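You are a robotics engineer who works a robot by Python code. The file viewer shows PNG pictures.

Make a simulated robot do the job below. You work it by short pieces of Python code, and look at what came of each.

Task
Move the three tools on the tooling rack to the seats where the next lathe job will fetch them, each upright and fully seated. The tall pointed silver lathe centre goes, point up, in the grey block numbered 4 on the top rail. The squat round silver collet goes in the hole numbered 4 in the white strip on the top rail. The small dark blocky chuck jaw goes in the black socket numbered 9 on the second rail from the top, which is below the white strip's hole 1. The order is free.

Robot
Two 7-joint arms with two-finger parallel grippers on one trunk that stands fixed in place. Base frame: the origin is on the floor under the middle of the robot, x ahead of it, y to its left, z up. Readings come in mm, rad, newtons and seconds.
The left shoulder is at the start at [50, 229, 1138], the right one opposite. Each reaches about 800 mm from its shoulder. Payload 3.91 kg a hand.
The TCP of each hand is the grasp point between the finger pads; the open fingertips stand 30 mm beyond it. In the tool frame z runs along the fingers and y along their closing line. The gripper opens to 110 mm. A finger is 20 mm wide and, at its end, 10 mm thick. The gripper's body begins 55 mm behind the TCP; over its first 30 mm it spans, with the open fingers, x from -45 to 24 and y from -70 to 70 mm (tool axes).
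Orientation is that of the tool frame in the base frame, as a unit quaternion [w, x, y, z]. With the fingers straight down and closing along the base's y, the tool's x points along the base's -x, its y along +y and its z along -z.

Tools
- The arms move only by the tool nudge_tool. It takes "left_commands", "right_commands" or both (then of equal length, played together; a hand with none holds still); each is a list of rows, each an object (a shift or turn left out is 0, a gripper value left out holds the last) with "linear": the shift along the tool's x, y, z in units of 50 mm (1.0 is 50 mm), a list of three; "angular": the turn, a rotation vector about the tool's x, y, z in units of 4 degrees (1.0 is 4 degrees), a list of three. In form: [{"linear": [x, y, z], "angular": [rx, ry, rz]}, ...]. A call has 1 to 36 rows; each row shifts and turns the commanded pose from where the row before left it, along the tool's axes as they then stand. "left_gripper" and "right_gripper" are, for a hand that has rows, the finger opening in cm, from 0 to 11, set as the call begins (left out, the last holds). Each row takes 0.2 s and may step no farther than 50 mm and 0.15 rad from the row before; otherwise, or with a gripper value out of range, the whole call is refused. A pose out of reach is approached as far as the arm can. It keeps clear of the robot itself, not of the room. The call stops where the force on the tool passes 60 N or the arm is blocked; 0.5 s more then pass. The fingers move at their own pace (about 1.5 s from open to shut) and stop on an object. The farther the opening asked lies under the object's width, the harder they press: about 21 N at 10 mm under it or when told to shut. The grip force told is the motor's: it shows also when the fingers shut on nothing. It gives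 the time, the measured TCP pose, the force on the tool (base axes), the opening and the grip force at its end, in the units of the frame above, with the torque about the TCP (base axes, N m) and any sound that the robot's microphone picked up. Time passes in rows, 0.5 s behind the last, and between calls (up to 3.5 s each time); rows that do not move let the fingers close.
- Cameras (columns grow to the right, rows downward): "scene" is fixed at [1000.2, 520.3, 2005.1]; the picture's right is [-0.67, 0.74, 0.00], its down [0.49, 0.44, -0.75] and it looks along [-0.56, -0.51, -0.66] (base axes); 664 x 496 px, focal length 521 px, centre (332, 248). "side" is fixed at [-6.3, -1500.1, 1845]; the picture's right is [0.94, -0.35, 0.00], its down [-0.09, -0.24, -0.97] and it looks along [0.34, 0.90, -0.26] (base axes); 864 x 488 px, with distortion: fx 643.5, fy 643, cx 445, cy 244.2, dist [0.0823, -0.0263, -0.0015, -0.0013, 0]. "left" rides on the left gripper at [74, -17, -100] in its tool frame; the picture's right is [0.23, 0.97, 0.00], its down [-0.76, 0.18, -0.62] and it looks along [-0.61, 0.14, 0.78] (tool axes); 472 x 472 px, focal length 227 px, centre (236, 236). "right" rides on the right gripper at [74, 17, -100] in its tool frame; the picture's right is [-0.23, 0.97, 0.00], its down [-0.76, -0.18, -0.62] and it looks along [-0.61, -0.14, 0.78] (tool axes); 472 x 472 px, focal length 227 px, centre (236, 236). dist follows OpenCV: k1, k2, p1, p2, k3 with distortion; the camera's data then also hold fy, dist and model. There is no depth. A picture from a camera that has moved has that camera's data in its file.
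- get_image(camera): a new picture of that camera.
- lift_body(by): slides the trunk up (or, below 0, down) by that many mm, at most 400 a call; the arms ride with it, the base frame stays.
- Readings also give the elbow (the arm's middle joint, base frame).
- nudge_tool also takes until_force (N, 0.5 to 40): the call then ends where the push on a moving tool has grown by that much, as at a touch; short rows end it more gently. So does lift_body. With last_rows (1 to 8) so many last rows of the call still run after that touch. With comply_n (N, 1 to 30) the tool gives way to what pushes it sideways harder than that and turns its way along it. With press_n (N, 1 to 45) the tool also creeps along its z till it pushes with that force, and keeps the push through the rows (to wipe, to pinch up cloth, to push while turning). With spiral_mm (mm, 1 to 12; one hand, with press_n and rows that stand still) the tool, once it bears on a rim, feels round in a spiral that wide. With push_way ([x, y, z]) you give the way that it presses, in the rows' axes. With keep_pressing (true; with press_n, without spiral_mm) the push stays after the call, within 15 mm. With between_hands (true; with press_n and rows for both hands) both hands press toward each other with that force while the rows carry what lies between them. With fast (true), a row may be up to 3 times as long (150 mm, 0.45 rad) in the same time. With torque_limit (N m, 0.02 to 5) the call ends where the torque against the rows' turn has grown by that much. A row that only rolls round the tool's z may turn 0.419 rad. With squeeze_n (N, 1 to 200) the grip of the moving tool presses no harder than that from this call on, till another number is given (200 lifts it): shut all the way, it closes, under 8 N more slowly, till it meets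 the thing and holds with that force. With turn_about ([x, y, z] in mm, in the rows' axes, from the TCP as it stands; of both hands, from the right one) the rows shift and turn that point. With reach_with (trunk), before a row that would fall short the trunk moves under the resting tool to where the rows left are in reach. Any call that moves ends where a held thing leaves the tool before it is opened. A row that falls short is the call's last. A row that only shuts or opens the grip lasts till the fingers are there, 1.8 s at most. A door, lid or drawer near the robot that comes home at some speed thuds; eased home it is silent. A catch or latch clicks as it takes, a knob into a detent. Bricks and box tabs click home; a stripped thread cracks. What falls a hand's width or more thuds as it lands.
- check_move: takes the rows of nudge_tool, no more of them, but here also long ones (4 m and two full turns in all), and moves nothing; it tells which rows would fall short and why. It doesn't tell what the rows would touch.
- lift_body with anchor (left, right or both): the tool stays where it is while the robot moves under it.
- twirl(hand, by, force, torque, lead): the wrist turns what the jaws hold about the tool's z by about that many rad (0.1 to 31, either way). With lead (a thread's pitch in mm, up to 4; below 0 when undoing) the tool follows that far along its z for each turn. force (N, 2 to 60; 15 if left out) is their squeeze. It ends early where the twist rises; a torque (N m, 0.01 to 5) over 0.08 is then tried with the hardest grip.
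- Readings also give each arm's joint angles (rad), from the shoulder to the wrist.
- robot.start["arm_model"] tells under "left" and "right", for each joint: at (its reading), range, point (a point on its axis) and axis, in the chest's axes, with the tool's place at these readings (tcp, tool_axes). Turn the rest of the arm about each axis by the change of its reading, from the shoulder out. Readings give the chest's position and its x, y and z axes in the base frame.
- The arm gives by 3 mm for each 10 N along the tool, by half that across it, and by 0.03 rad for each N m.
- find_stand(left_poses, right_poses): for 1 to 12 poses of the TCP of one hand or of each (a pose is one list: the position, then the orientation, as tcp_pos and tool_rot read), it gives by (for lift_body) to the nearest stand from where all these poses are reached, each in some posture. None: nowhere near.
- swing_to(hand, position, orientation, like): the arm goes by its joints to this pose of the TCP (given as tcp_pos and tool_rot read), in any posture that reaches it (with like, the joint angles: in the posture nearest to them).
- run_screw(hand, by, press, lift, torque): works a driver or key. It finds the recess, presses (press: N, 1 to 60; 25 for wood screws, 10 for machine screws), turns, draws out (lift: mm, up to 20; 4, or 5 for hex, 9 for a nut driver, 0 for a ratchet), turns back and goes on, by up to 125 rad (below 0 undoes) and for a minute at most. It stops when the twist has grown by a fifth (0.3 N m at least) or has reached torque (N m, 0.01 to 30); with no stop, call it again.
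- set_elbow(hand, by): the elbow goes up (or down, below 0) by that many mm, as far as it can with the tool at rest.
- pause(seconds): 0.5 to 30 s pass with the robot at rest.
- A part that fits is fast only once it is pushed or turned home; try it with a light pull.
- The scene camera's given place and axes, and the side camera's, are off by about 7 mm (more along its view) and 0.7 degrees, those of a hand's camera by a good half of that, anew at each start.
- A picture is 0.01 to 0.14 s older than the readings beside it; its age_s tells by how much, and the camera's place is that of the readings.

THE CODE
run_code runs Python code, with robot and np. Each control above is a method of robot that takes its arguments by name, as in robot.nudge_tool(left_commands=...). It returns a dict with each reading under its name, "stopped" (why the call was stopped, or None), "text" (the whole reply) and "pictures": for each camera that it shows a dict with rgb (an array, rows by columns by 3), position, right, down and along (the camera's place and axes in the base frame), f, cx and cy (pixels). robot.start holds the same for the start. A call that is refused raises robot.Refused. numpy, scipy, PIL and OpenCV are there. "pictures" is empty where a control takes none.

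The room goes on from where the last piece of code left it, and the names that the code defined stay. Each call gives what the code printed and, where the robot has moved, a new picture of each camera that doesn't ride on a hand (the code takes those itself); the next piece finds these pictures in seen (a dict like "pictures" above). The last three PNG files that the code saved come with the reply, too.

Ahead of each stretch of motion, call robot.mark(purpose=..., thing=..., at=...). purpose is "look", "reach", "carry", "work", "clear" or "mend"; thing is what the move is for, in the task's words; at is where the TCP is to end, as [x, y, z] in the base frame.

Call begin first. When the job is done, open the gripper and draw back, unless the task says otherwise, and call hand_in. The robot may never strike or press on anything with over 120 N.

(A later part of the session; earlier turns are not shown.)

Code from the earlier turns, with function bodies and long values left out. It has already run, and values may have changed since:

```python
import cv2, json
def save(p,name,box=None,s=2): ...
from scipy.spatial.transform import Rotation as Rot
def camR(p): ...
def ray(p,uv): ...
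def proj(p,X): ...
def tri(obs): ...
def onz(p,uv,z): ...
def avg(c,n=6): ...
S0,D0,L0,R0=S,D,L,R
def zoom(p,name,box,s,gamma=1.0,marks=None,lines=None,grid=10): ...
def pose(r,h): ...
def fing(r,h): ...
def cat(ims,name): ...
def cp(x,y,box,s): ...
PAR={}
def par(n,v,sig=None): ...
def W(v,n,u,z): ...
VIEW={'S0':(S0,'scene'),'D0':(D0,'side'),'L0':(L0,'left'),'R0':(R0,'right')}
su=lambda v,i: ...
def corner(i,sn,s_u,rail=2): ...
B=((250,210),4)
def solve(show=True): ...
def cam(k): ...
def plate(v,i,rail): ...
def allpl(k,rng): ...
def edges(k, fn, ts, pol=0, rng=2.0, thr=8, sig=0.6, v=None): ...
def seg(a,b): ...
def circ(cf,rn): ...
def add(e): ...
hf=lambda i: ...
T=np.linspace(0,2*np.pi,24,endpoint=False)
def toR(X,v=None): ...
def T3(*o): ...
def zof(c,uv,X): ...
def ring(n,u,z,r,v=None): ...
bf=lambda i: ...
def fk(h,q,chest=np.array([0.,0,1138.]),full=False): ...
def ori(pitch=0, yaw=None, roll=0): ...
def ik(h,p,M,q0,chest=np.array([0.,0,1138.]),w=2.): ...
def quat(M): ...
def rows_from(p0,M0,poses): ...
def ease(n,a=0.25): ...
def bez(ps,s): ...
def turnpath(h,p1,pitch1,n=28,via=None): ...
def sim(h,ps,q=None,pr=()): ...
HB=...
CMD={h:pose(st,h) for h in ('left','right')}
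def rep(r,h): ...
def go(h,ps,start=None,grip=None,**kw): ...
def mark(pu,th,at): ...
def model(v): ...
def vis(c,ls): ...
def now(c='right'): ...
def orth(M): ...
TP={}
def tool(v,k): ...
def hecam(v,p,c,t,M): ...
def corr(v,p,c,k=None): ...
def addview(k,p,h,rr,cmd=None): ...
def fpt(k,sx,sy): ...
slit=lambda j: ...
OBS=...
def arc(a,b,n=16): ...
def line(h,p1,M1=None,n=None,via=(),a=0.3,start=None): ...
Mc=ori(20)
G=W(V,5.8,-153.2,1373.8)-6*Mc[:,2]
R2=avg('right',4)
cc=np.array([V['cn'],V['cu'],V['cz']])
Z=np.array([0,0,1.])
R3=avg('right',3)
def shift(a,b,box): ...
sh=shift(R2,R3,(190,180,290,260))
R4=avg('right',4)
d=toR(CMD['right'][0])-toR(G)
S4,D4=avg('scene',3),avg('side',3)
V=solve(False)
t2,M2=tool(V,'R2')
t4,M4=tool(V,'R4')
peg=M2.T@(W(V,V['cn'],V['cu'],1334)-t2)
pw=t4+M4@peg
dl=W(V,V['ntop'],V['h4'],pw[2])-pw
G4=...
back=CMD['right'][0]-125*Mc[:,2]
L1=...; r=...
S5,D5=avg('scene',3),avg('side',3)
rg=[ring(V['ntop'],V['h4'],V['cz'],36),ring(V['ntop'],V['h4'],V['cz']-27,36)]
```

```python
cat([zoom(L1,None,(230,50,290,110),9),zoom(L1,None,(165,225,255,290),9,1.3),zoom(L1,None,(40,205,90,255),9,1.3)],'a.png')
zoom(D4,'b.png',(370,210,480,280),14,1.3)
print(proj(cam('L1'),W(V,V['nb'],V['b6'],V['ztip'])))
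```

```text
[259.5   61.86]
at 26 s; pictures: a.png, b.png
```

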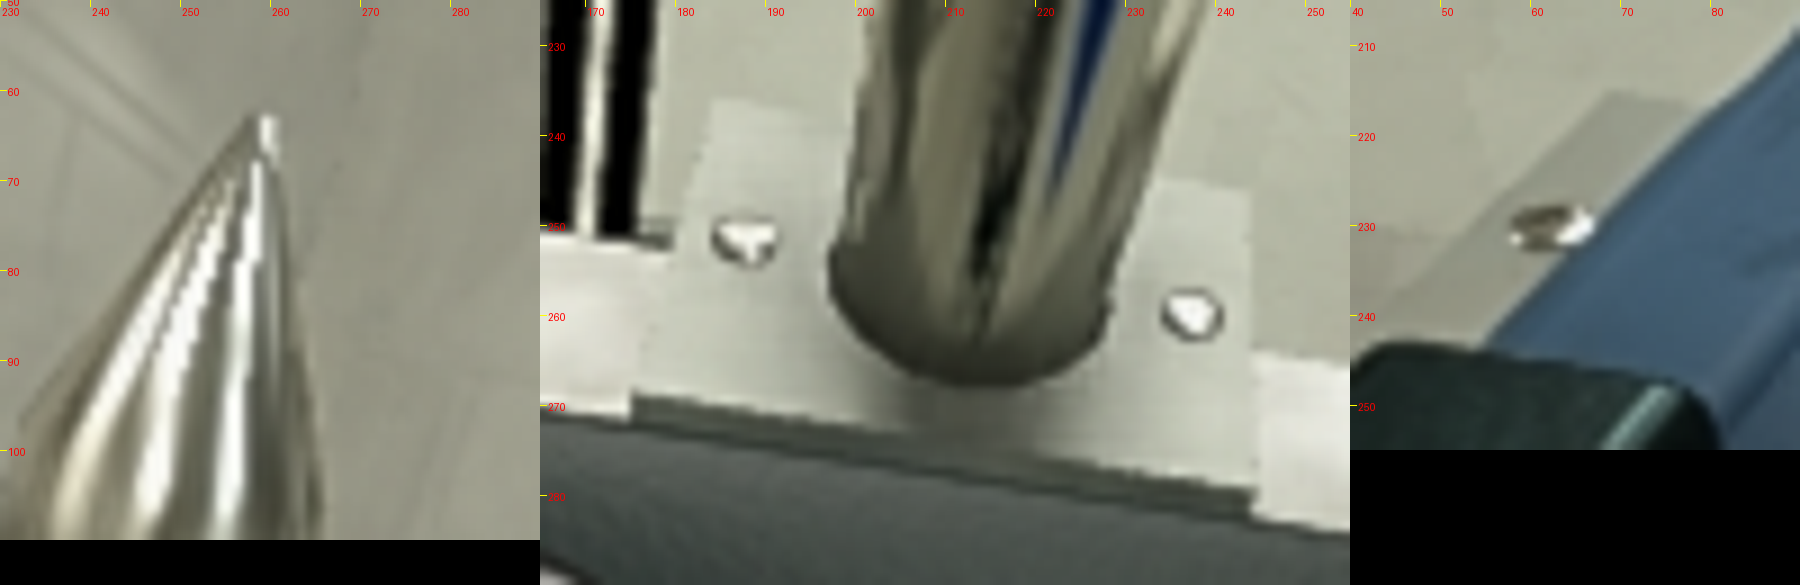

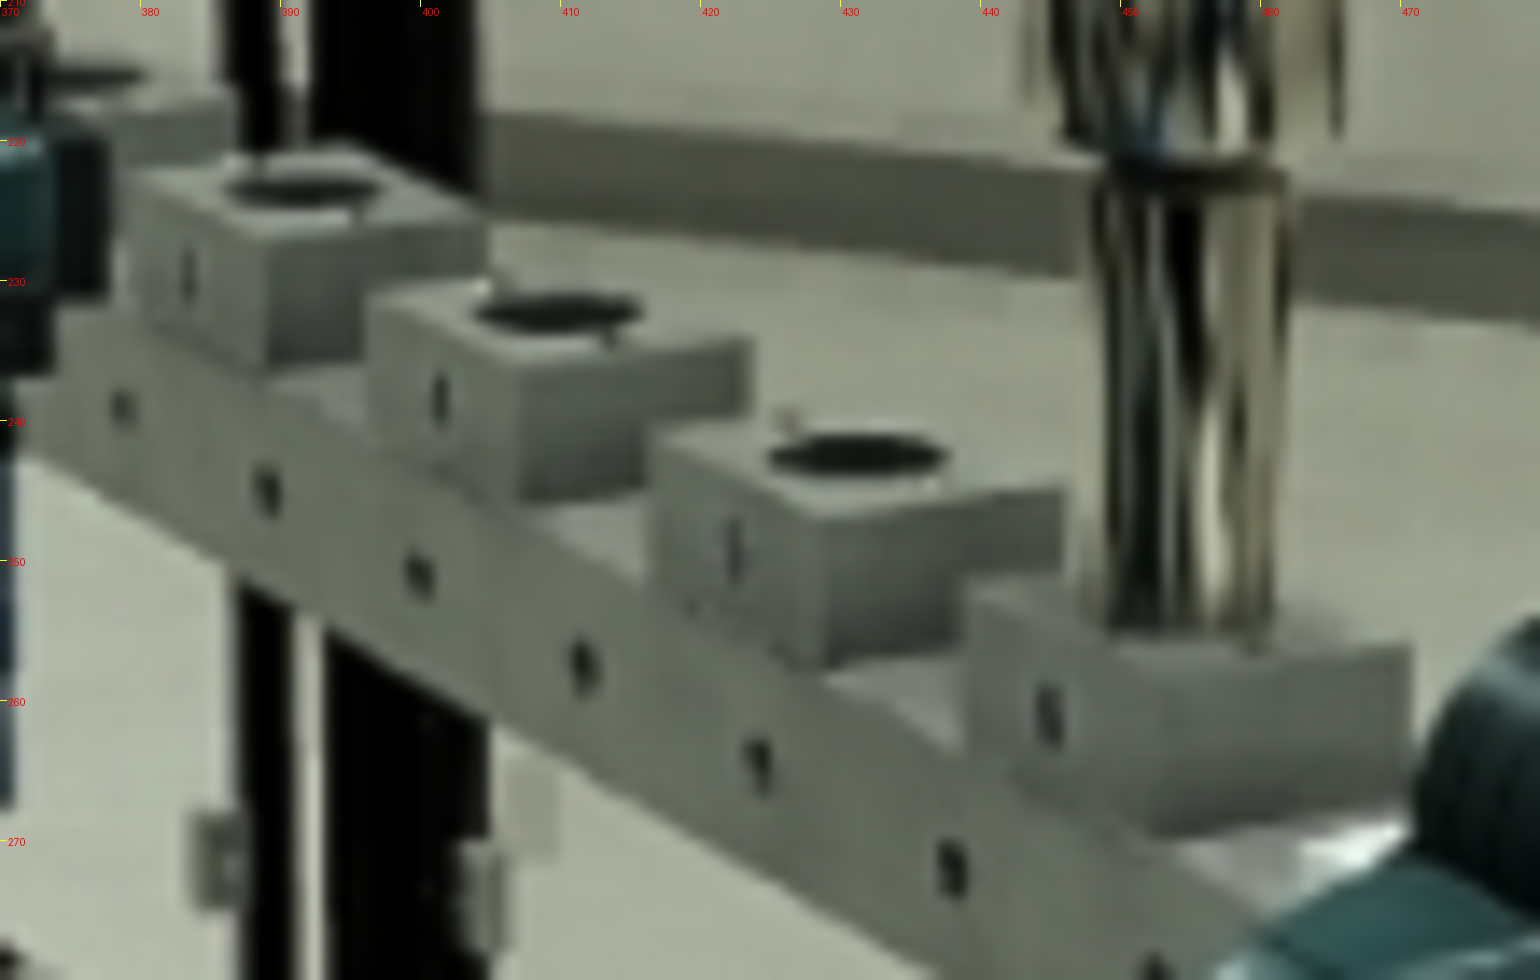

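```python
par('sc',30);par('scz',1,1)
scr=lambda i,s:(lambda v:W(v,v['nb'],v[f'b{i}']+s*v['sc'],v['zb']+v['scz']))
OBS+=[('L1',scr(6,1),(187.6,251.7),.5),('L1',scr(6,-1),(237.4,259.8),.5),('L1',scr(5,1),(62.4,230.3),.6),
('L1',lambda v:W(v,v['nb'],v['b6'],v['ztip']),(259.2,62.5),.6)]
for i,a,b in [(6,(277,484),(155,417)),(5,(584,652),(442,574)),(4,(959,857),(791,766)),(3,(1384,1089),(1185,981))]:
    OBS+=[('S0',scr(i,1),cp(*a,*B),.6),('S0',scr(i,-1),cp(*b,*B),.6)]
add(edges('L1',circ(hf(3),'rh'),T,rng=3)); add(edges('L1',circ(hf(1),'rh'),arc(20,170,10),rng=3)); add(edges('L1',circ(bf(6),'rb'),arc(100,260,12),rng=2)); add(edges('S0',circ(bf(6),'rb'),arc(-30,110,12),rng=2))
V=solve(False); print({k:round(V[k],2) for k in ['x0','yaw','nb','b6','b5','b4','zb','rb','ztip']})
t,M=tool(V,'L1'); off=t-CMD['left'][0]; print('tool-cmd',off,np.degrees(Rot.from_matrix(M@CMD['left'][1].T).as_rotvec()))
M0=ori(0)
GC=W(V,V['nb']-1,V['b6'],1487)-off*0.7
mark('reach','lathe centre',GC)
r=go('left',line('left',GC,M0,7),grip=8.8)
if not r['stopped'] and np.linalg.norm(r['left_wrist_force'])<3:
    r=go('left',[CMD['left']],grip=0)
L2=avg('left',4); addview('L2',L2,'left',r,CMD['left'])
rl=[ring(V['nb'],V['b6'],z,r_) for z,r_ in [(1466,31.5),(1508,31.5),(1524,25)]]
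zoom(L2,'a.png',(0,0,472,472),2.4,0.9,lines=vis(cam('L2'),model(V)+rl),marks=proj(cam('L2'),W(V,V['nb'],V['b6'],V['ztip'])),grid=20)
```

```text
{'x0': np.float64(634.63), 'yaw': np.float64(8.02), 'nb': np.float64(0.5), 'b6': np.float64(104.46), 'b5': np.float64(244.72), 'b4': np.float64(390.83), 'zb': np.float64(1366.93), 'rb': np.float64(19.5), 'ztip': np.float64(1562.36)}
tool-cmd [-0.69 -0.37 -1.24] [ 0.07 -0.02 -0.06]
t 27.6 stopped None | rack [  -0.58  105.01 1488.1 ] err [-0.65  0.27  0.24] roterr deg [ 0.09 -0.08  0.  ]
  F [-0.2, 0.1, -0.3] T [0.03, -0.01, 0.02] gap 88.1 grip 0.1 q [2.489, 0.232, -1.902, 1.114, 1.035, -1.042, -1.95] chest [0.1, -0.8, 1136.9]
   {"left joints allow a turn about the tool's z of": [1.047, -5.934]}
t 28.8 stopped None | rack [  -0.59  104.91 1488.2 ] err [-0.65  0.17  0.34] roterr deg [ 0.18 -0.23  0.08]
  F [-0.4, -0.5, 2.8] T [0.01, 0.02, 0.01] gap 63.0 grip 21.1 q [2.489, 0.232, -1.901, 1.115, 1.033, -1.042, -1.948] chest [-0.1, -0.9, 1136.9]
   {'left_mean force': [-0.3, -0.6, 1.08], 'right_mean force': [-0.11, 0.24, -0.1], "left joints allow a turn about the tool's z of": [1.047, -5.934]}
at 29 s; pictures: scene, side, a.png
```

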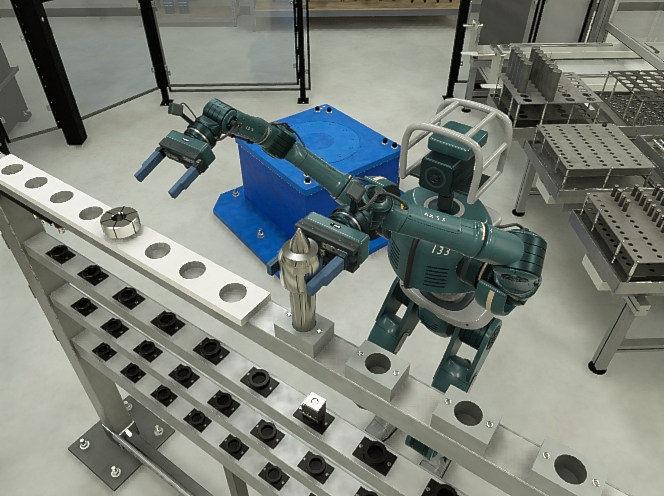

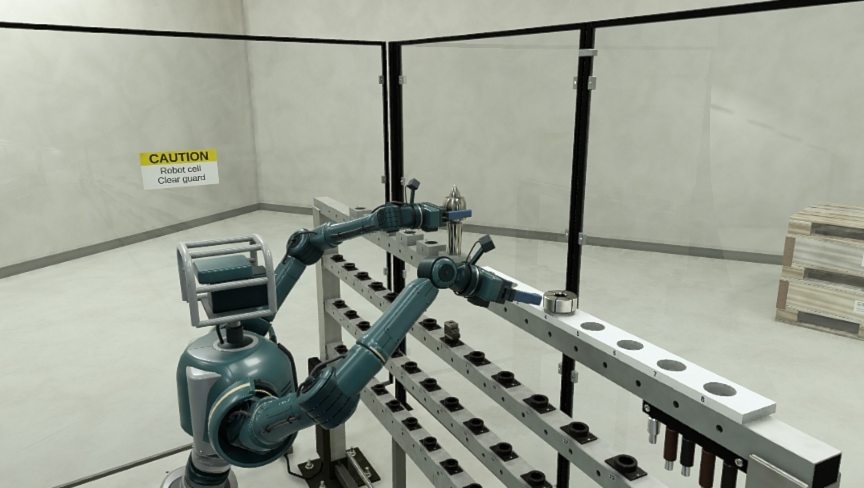

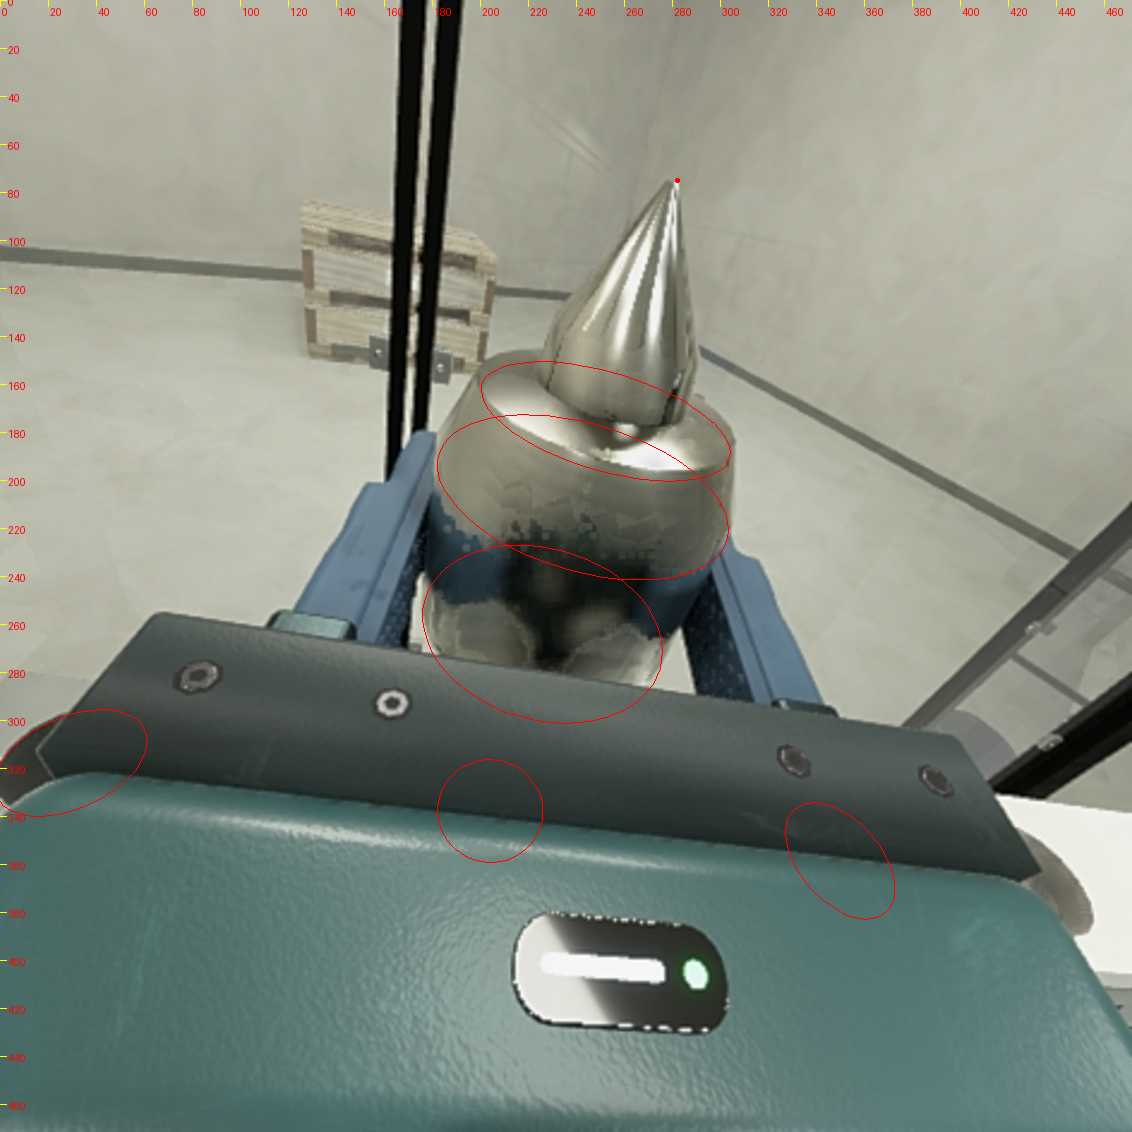

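```python
S6,D6=avg('scene',3),avg('side',3)
GC4=GC+W(V,0,V['b4'],0)-W(V,0,V['b6'],0)
print(robot.check_move(left_commands=rows_from(*CMD['left'],[(GC+56*Z,M0),(GC4+56*Z,M0),(GC4,M0)]))['text'])
mark('carry','lathe centre',GC4)
r=go('left',line('left',GC+56*Z,n=8))
L3=avg('left',3); addview('L3',L3,'left',r,CMD['left'])
print(shift(L2,L3,(240,65,300,140)))
S7,D7=avg('scene',3),avg('side',3)
rl=[ring(V['nb'],V['b6'],z+53,r_) for z,r_ in [(1334,16),(1466,31.5),(1525,25.5)]]
cat([zoom(S7,None,(260,185,345,350),6,lines=vis(cam('S0'),rl)),zoom(D7,None,(425,155,490,270),8.5,lines=vis(cam('D0'),rl)),zoom(L3,None,(140,40,350,320),3)],'a.png')
```

```text
every row is in reach
t 31.3 stopped stopped in row 8 (left hand): the held thing left the tool; the commanded pose is now the measured one | rack [   0.44  103.65 1543.  ] err [ 0.55 -0.93 -0.86] roterr deg [ 0.25 -0.06 -0.16]
  F [1.8, -1.7, 1.9] T [-0.02, 0.05, 0.02] gap 28.5 grip 21.1 q [2.485, 0.117, -1.82, 0.806, 1.141, -1.021, -2.199] chest [0.3, -0.8, 1136.9]
   {"left joints allow a turn about the tool's z of": [0.698, -5.76], 'stopped in row 8 (left hand)': 'the held thing left the tool; the commanded pose is now the measured one'}
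(array([ 0, 25]), 0.07651547342538834)
at 31 s; pictures: scene, side, a.png
```

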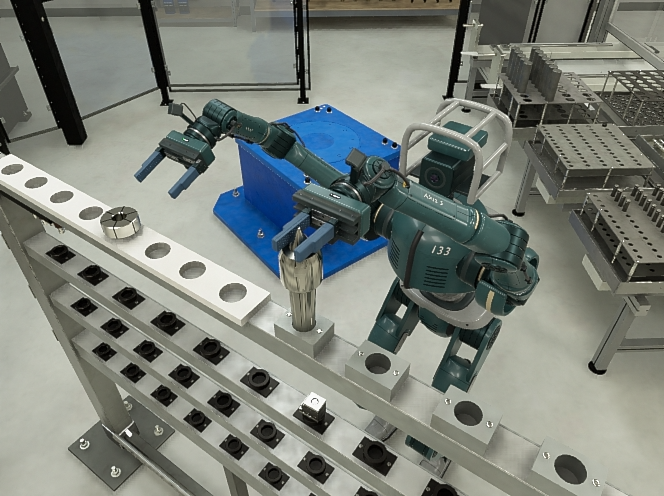

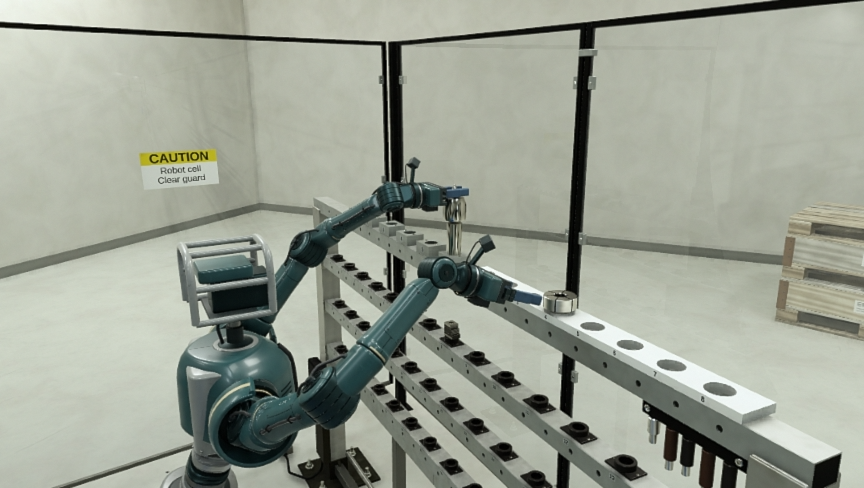

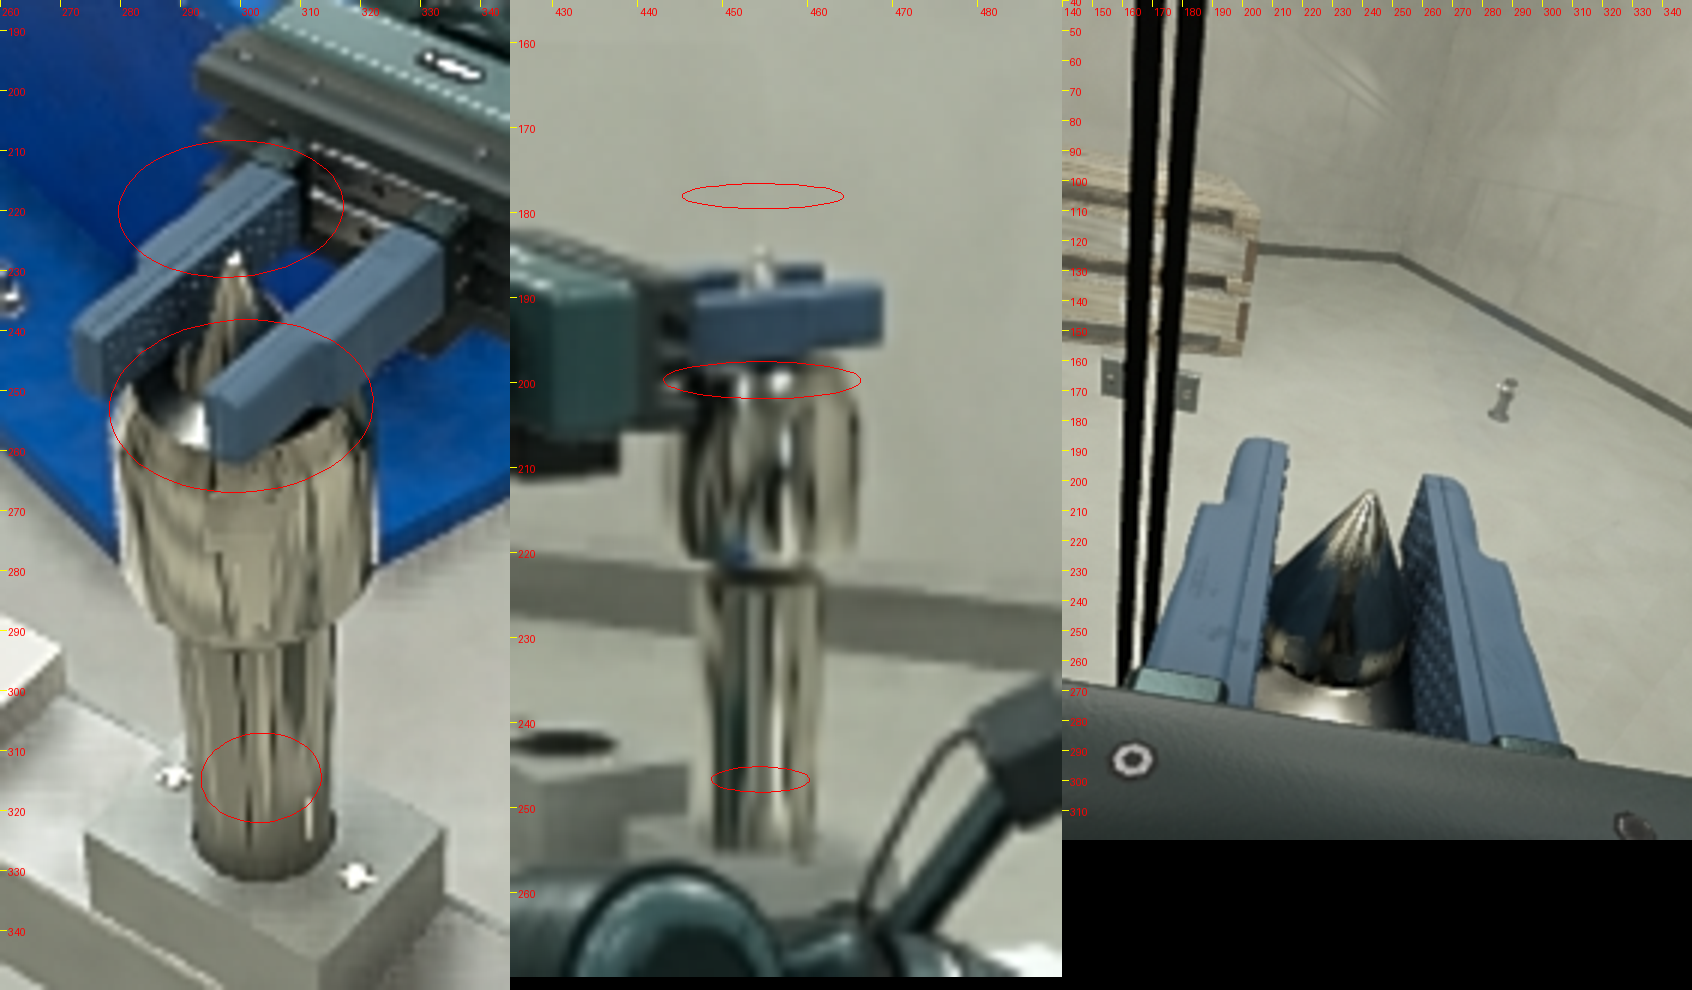

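```python
print(r['text'])
rl=[ring(V['nb'],V['b6'],z,r_) for z,r_ in [(1465,32),(1452,19.5),(1380,17.3)]]
cat([zoom(L1,None,(185,150,275,275),8,lines=vis(cam('L1'),rl)),zoom(D4,None,(435,200,475,262),16,lines=vis(cam('D0'),rl)),zoom(D4,None,(440,200,470,262),16)],'a.png')
print(toR(TP['L3'][0]),toR(CMD['left'][0]))
```

```text
time_s: 31.3
left_tcp_pos: [620.6, 102.7, 1543.0]
left_tool_rot: [-0.05, 0.705, 0.047, 0.706]
left_wrist_force: [1.8, -1.7, 1.9]
left_ft_torque: [-0.02, 0.05, 0.02]
left_finger_gap: 28.5
left_grip_force: 21.1
left_joint angles: [2.485, 0.117, -1.82, 0.806, 1.141, -1.021, -2.199]
left_elbow: [241.6, 245.7, 1382.4]
right_tcp_pos: [567.7, -366.0, 1416.5]
right_tool_rot: [-0.039, 0.818, 0.056, 0.571]
right_wrist_force: [0.4, 0.4, -0.1]
right_ft_torque: [-0.01, -0.04, 0.02]
right_finger_gap: 95.2
right_grip_force: 0.0
right_joint angles: [2.567, 0.941, -1.904, 1.3, -1.424, 0.998, 0.26]
right_elbow: [164.8, -472.0, 1303.6]
left joints allow a turn about the tool's z of: [0.698, -5.76]
trunk travel left (down, up): [-358.0, 145.0]
chest position: [0.3, -0.8, 1136.9]
chest axes: [[1.0, 0.0, -0.0002], [0.0, 1.0, 0.0002], [0.0002, -0.0002, 1.0]]
stopped in row 8 (left hand): the held thing left the tool; the commanded pose is now the measured one
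[   0.42  104.14 1542.91] [   0.02  104.65 1543.86]
at 31 s; pictures: a.png
```

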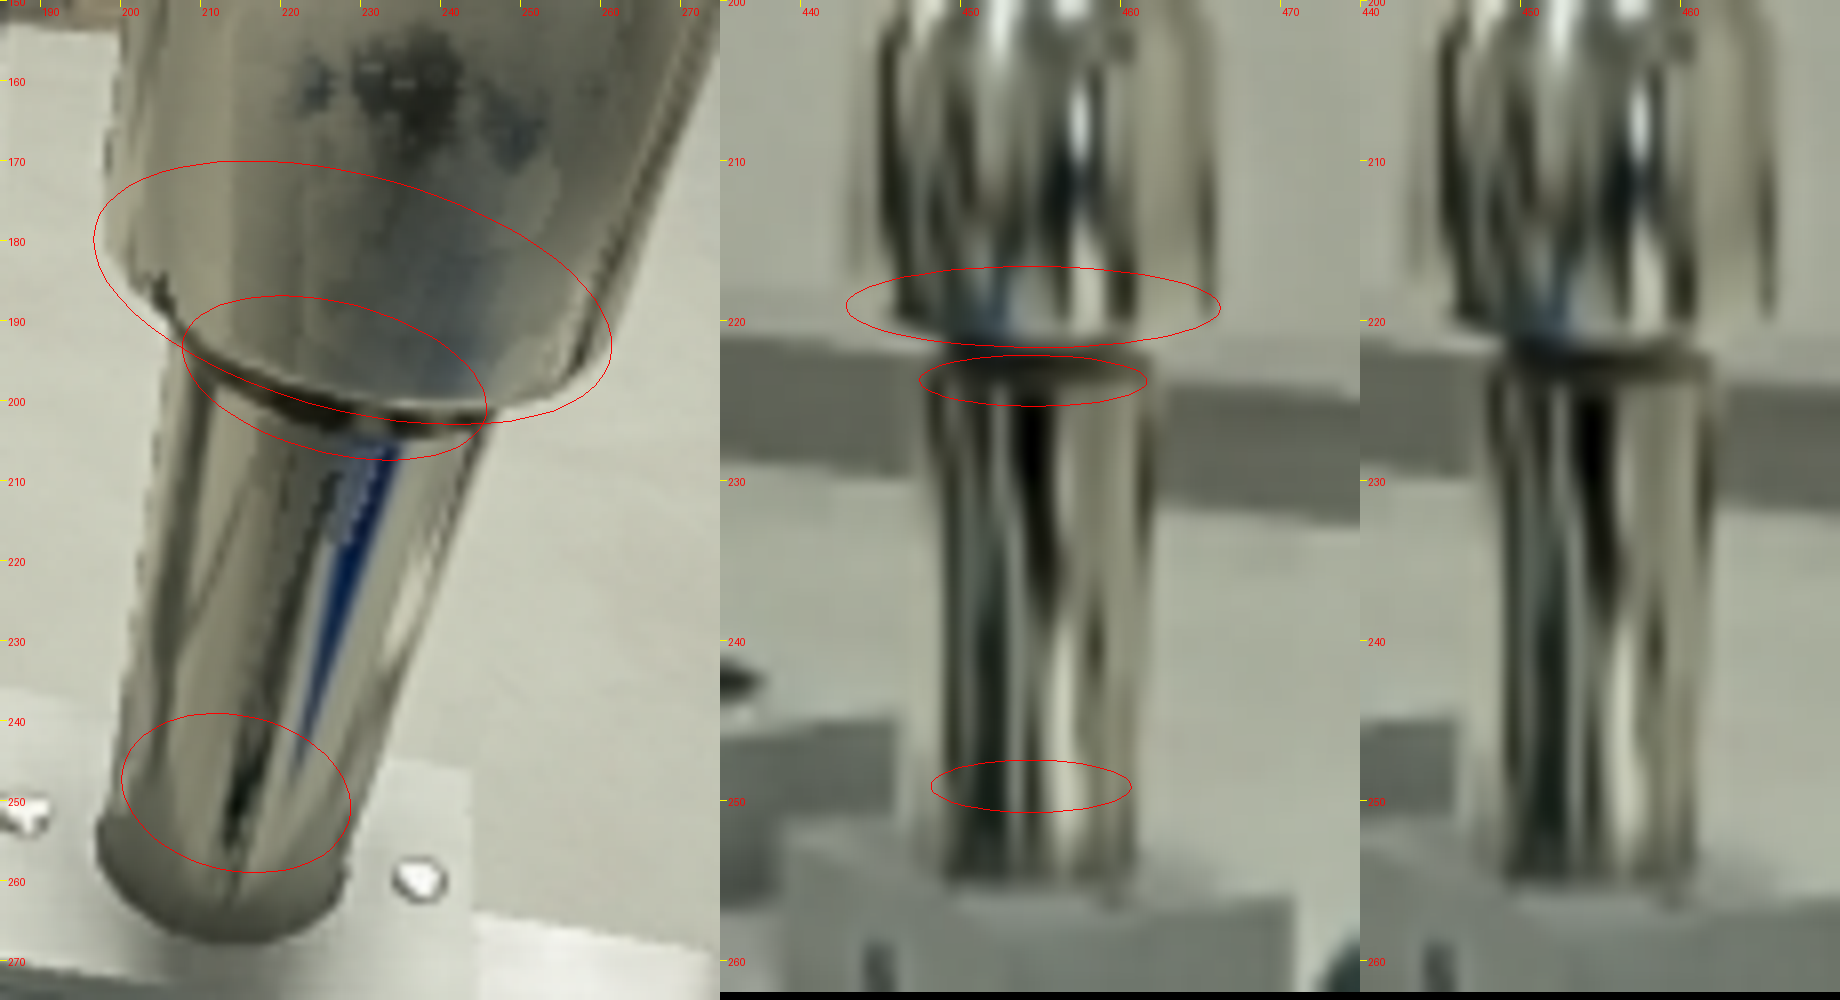

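```python
CMD['left']=TP['L3']
GC=W(V,V['nb']+0.5,V['b6'],1452)
mark('mend','lathe centre',GC)
r=go('left',[CMD['left']],grip=8.2)
if r['left_finger_gap']>78:
    r=go('left',line('left',GC,M0,6))
    if not r['stopped'] and np.linalg.norm(r['left_wrist_force'])<3:
        r=go('left',[CMD['left']],grip=0)
L4=avg('left',4); addview('L4',L4,'left',r,CMD['left'])
S6,D6=avg('scene',3),avg('side',3)
tipW=W(V,V['nb'],V['b6'],V['ztip'])
cat([zoom(S6,None,(260,205,355,350),6,marks=proj(cam('S0'),tipW)),zoom(D6,None,(425,175,490,270),9,marks=proj(cam('D0'),tipW)),zoom(L4,None,(140,0,350,320),3,lines=vis(cam('L4'),[ring(V['nb'],V['b6'],1464,29.5)]))],'a.png')
```

```text
t 32.2 stopped None | rack [   0.31  104.18 1542.9 ] err [-0.11  0.02 -0.01] roterr deg [ 0.03 -0.05  0.07]
  F [0.4, 0.1, 0.3] T [0.0, 0.01, -0.01] gap 82.1 grip 0.1 q [2.485, 0.119, -1.82, 0.81, 1.14, -1.021, -2.197] chest [0.2, -0.7, 1136.9]
   {'left_mean force': [0.06, -0.19, 0.06], 'right_mean force': [-0.3, 0.2, 0.15], "left joints allow a turn about the tool's z of": [0.698, -5.76]}
t 33.8 stopped None | rack [  -0.23  106.07 1452.3 ] err [-1.45  1.42  0.3 ] roterr deg [ 0.18 -0.23 -0.24]
  F [-0.1, -0.4, -0.4] T [-0.01, 0.0, -0.02] gap 82.1 grip 0.1 q [2.461, 0.286, -1.909, 1.255, 0.942, -1.068, -1.836] chest [0.2, -0.7, 1136.7]
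   {"left joints allow a turn about the tool's z of": [1.222, -5.934]}
t 35.2 stopped None | rack [   0.2  104.8 1451.1] err [-0.85  0.22 -0.9 ] roterr deg [ 0.09 -0.08 -0.16]
  F [0.0, -1.9, 1.1] T [0.09, 0.1, 0.05] gap 42.2 grip 21.2 q [2.459, 0.286, -1.908, 1.257, 0.942, -1.068, -1.834] chest [0.2, -1.1, 1136.8]
   {'left_mean force': [-0.07, -1.12, 0.14], 'right_mean force': [-0.06, 0.05, -0.1], "left joints allow a turn about the tool's z of": [1.222, -5.934]}
at 35 s; pictures: scene, side, a.png
```

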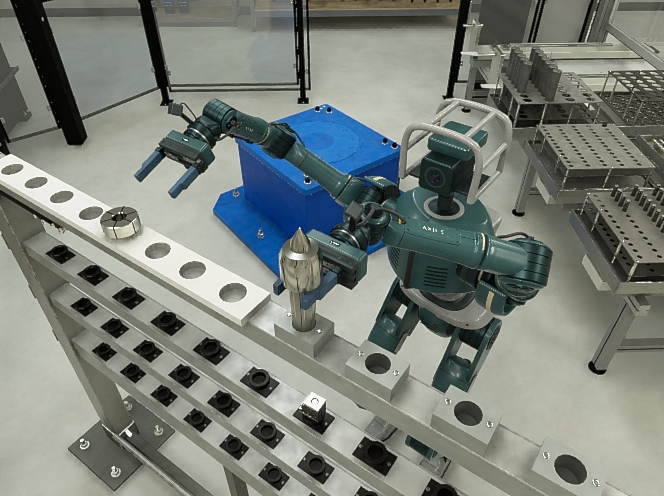

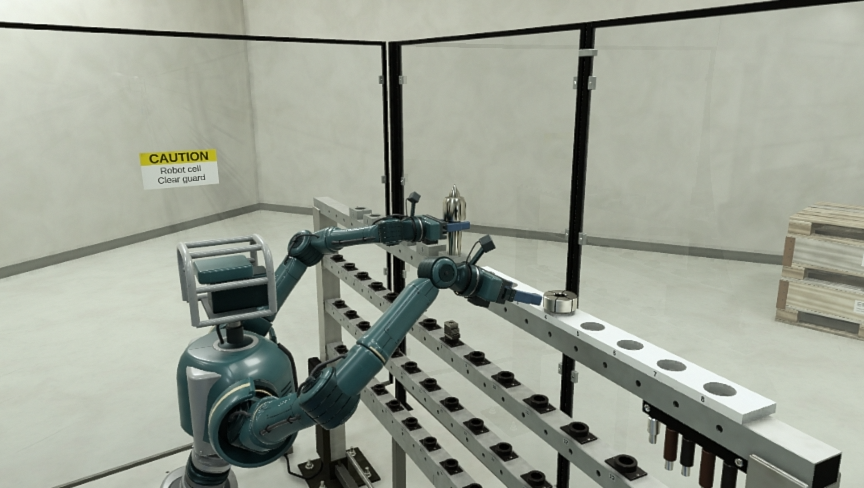

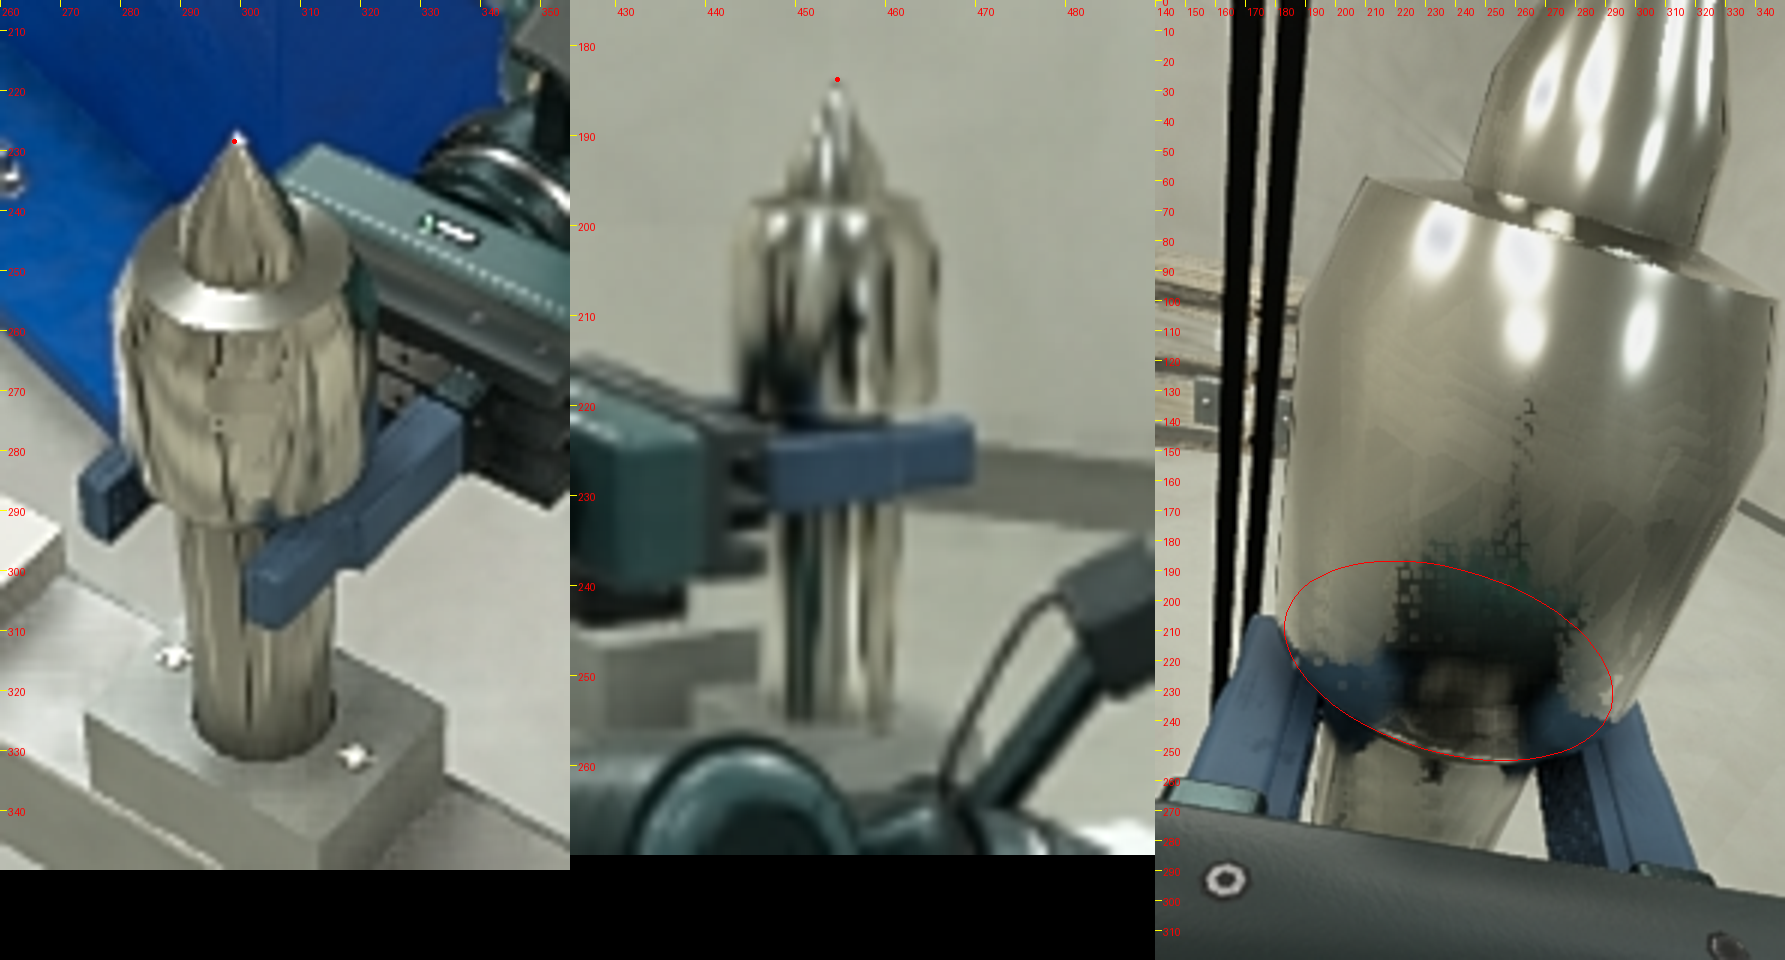

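```python
GC4=GC+W(V,0,V['b4'],0)-W(V,0,V['b6'],0)
mark('carry','lathe centre',GC4)
r=go('left',line('left',GC+22*Z,n=4))
ok=(not r['stopped']) and -40<r['left_wrist_force'][2]<-10 and abs(r['left_finger_gap']-42.2)<2.5
if ok: r=go('left',line('left',GC+60*Z,n=6))
L5=avg('left',3); addview('L5',L5,'left',r,None)
S7,D7=avg('scene',4),avg('side',4)
rl=[ring(V['nb'],V['b6'],z+54,r_) for z,r_ in [(1334,17),(1464,29.5),(1525.5,25.5)]]
cat([zoom(S7,None,(260,185,345,350),6,lines=vis(cam('S0'),rl)),zoom(D7,None,(425,155,490,270),8.5,lines=vis(cam('D0'),rl)),zoom(L5,None,(140,0,350,320),3)],'a.png')
```

```text
t 36.5 stopped None | rack [   6.11  104.47 1470.7 ] err [ 5.05  0.72 -3.3 ] roterr deg [-0.19  0.39 -0.24]
  F [0.0, 0.6, -21.6] T [-0.06, -0.02, -0.01] gap 42.2 grip 20.8 q [2.463, 0.255, -1.881, 1.162, 0.99, -1.059, -1.913] chest [2.1, -0.2, 1137.5]
   {"left joints allow a turn about the tool's z of": [1.222, -5.934]}
t 38.9 stopped None | rack [  -0.85  103.83 1512.4 ] err [-1.75 -0.88  0.4 ] roterr deg [-0.18  0.23 -0.24]
  F [-0.8, -0.8, -23.7] T [-0.02, -0.1, -0.04] gap 42.2 grip 20.7 q [2.477, 0.195, -1.829, 0.995, 1.065, -1.052, -2.065] chest [2.2, 1.0, 1138.3]
   {"left joints allow a turn about the tool's z of": [0.873, -5.934]}
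at 39 s; pictures: scene, side, a.png
```

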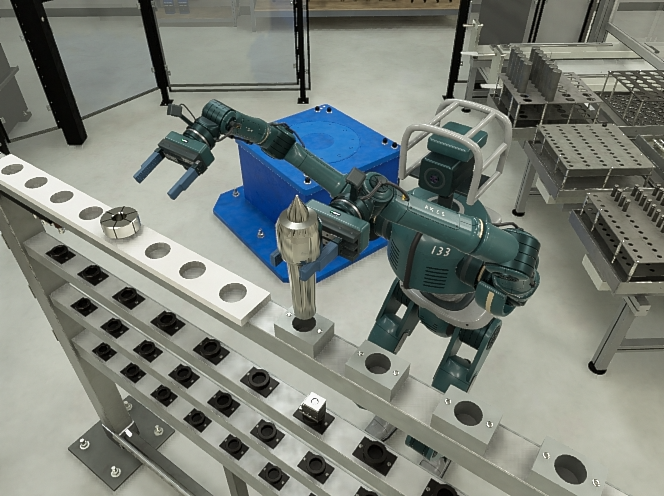

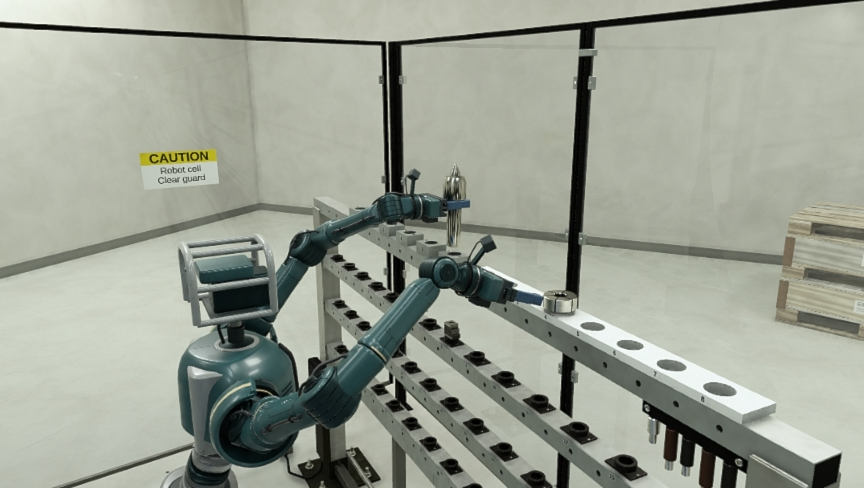

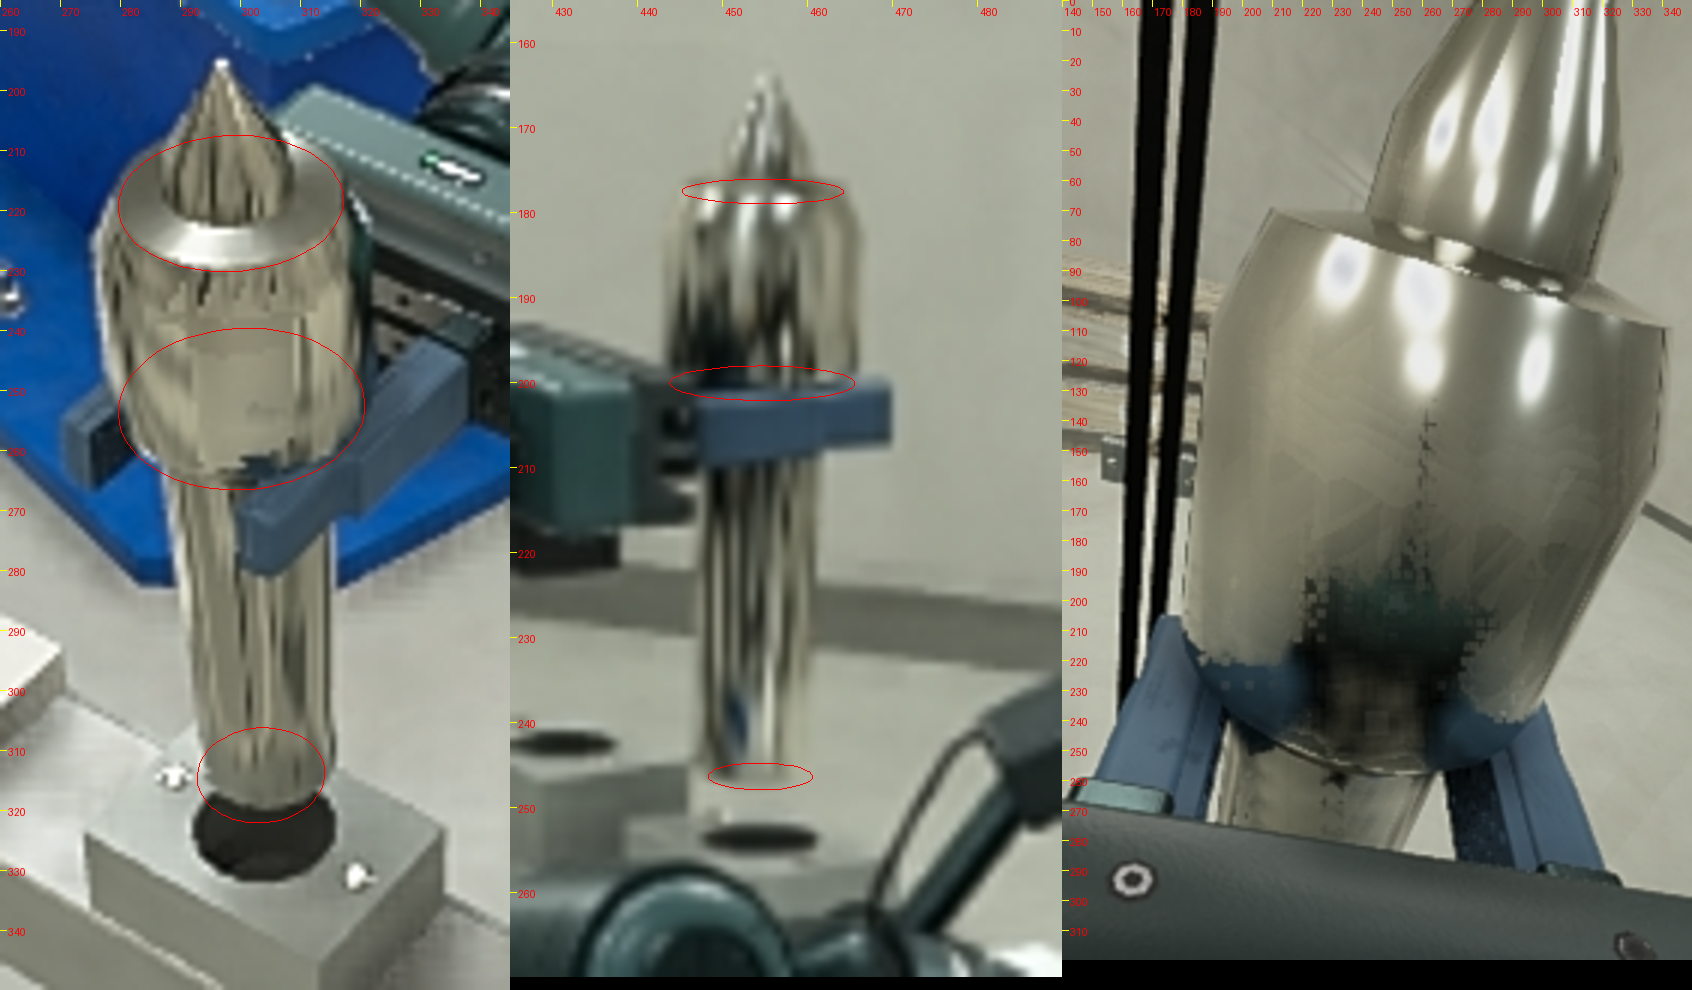

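```python
cS,cD=cam('S0'),cam('D0')
tip7,e=tri([(cS,(296.8,195.7)),(cD,(455.1,163.4))]); print(toR(tip7),e)
PROF=[(0,16.0),(2,17.6),(40,18.6),(80,19.8),(122,21.1),(130,21.1),(130,29.7),(143,31.9),(176,31.9),(191.5,25.7)]
def axis_lines(c,b,a,prof=PROF,rings=((0,16.0),(2,17.6),(130,29.7),(191.5,25.7))):
    a=a/np.linalg.norm(a); out=[]
    for s in (1,-1):
        l=[]
        for h,r_ in prof:
            cc_=b+h*a; w=c['position']-cc_; w=w-(w@a)*a; d=np.linalg.norm(w); w/=d; cs=r_/d
            l.append(cc_+r_*(cs*w+s*np.sqrt(1-cs*cs)*np.cross(a,w)))
        out.append(proj(c,np.array(l)))
    e1=np.cross(a,[0,1,0]);e1/=np.linalg.norm(e1);e2=np.cross(a,e1);t=np.linspace(0,2*np.pi,60)[:,None]
    for h,r_ in rings: out.append(proj(c,b+h*a+r_*(np.cos(t)*e1+np.sin(t)*e2)))
    return out
b0=W(V,V['nb'],V['b6'],1334)
def ax(tn,tu): a=W(V,np.tan(np.radians(tn)),np.tan(np.radians(tu)),1)-W(V,0,0,0); return a/np.linalg.norm(a)
a7=ax(1.7,0.2); b7=tip7-228.4*a7; print(toR(b7))
cat([zoom(S0,None,(265,220,340,345),7,lines=axis_lines(cS,b0,Z)),zoom(D4,None,(435,178,475,262),11,lines=axis_lines(cD,b0,Z)),zoom(L1,None,(180,50,290,280),4,lines=axis_lines(cam('L1'),b0,Z))],'a.png')
cat([zoom(S7,None,(265,190,340,340),7,lines=axis_lines(cS,b7,a7)),zoom(D7,None,(435,160,475,260),11,lines=axis_lines(cD,b7,a7)),zoom(L5,None,(160,20,360,300),3.8,lines=axis_lines(cam('L5'),b7,a7))],'b.png')
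cat([zoom(S7,None,(280,285,330,340),16,1.2),zoom(D7,None,(440,225,470,260),24,1.5)],'c.png')
```

```text
[   1.04  104.01 1617.38] [array([-0.,  0.]), array([-0., -0.])]
[  -5.74  103.22 1389.08]
at 39 s; pictures: a.png, b.png, c.png
```

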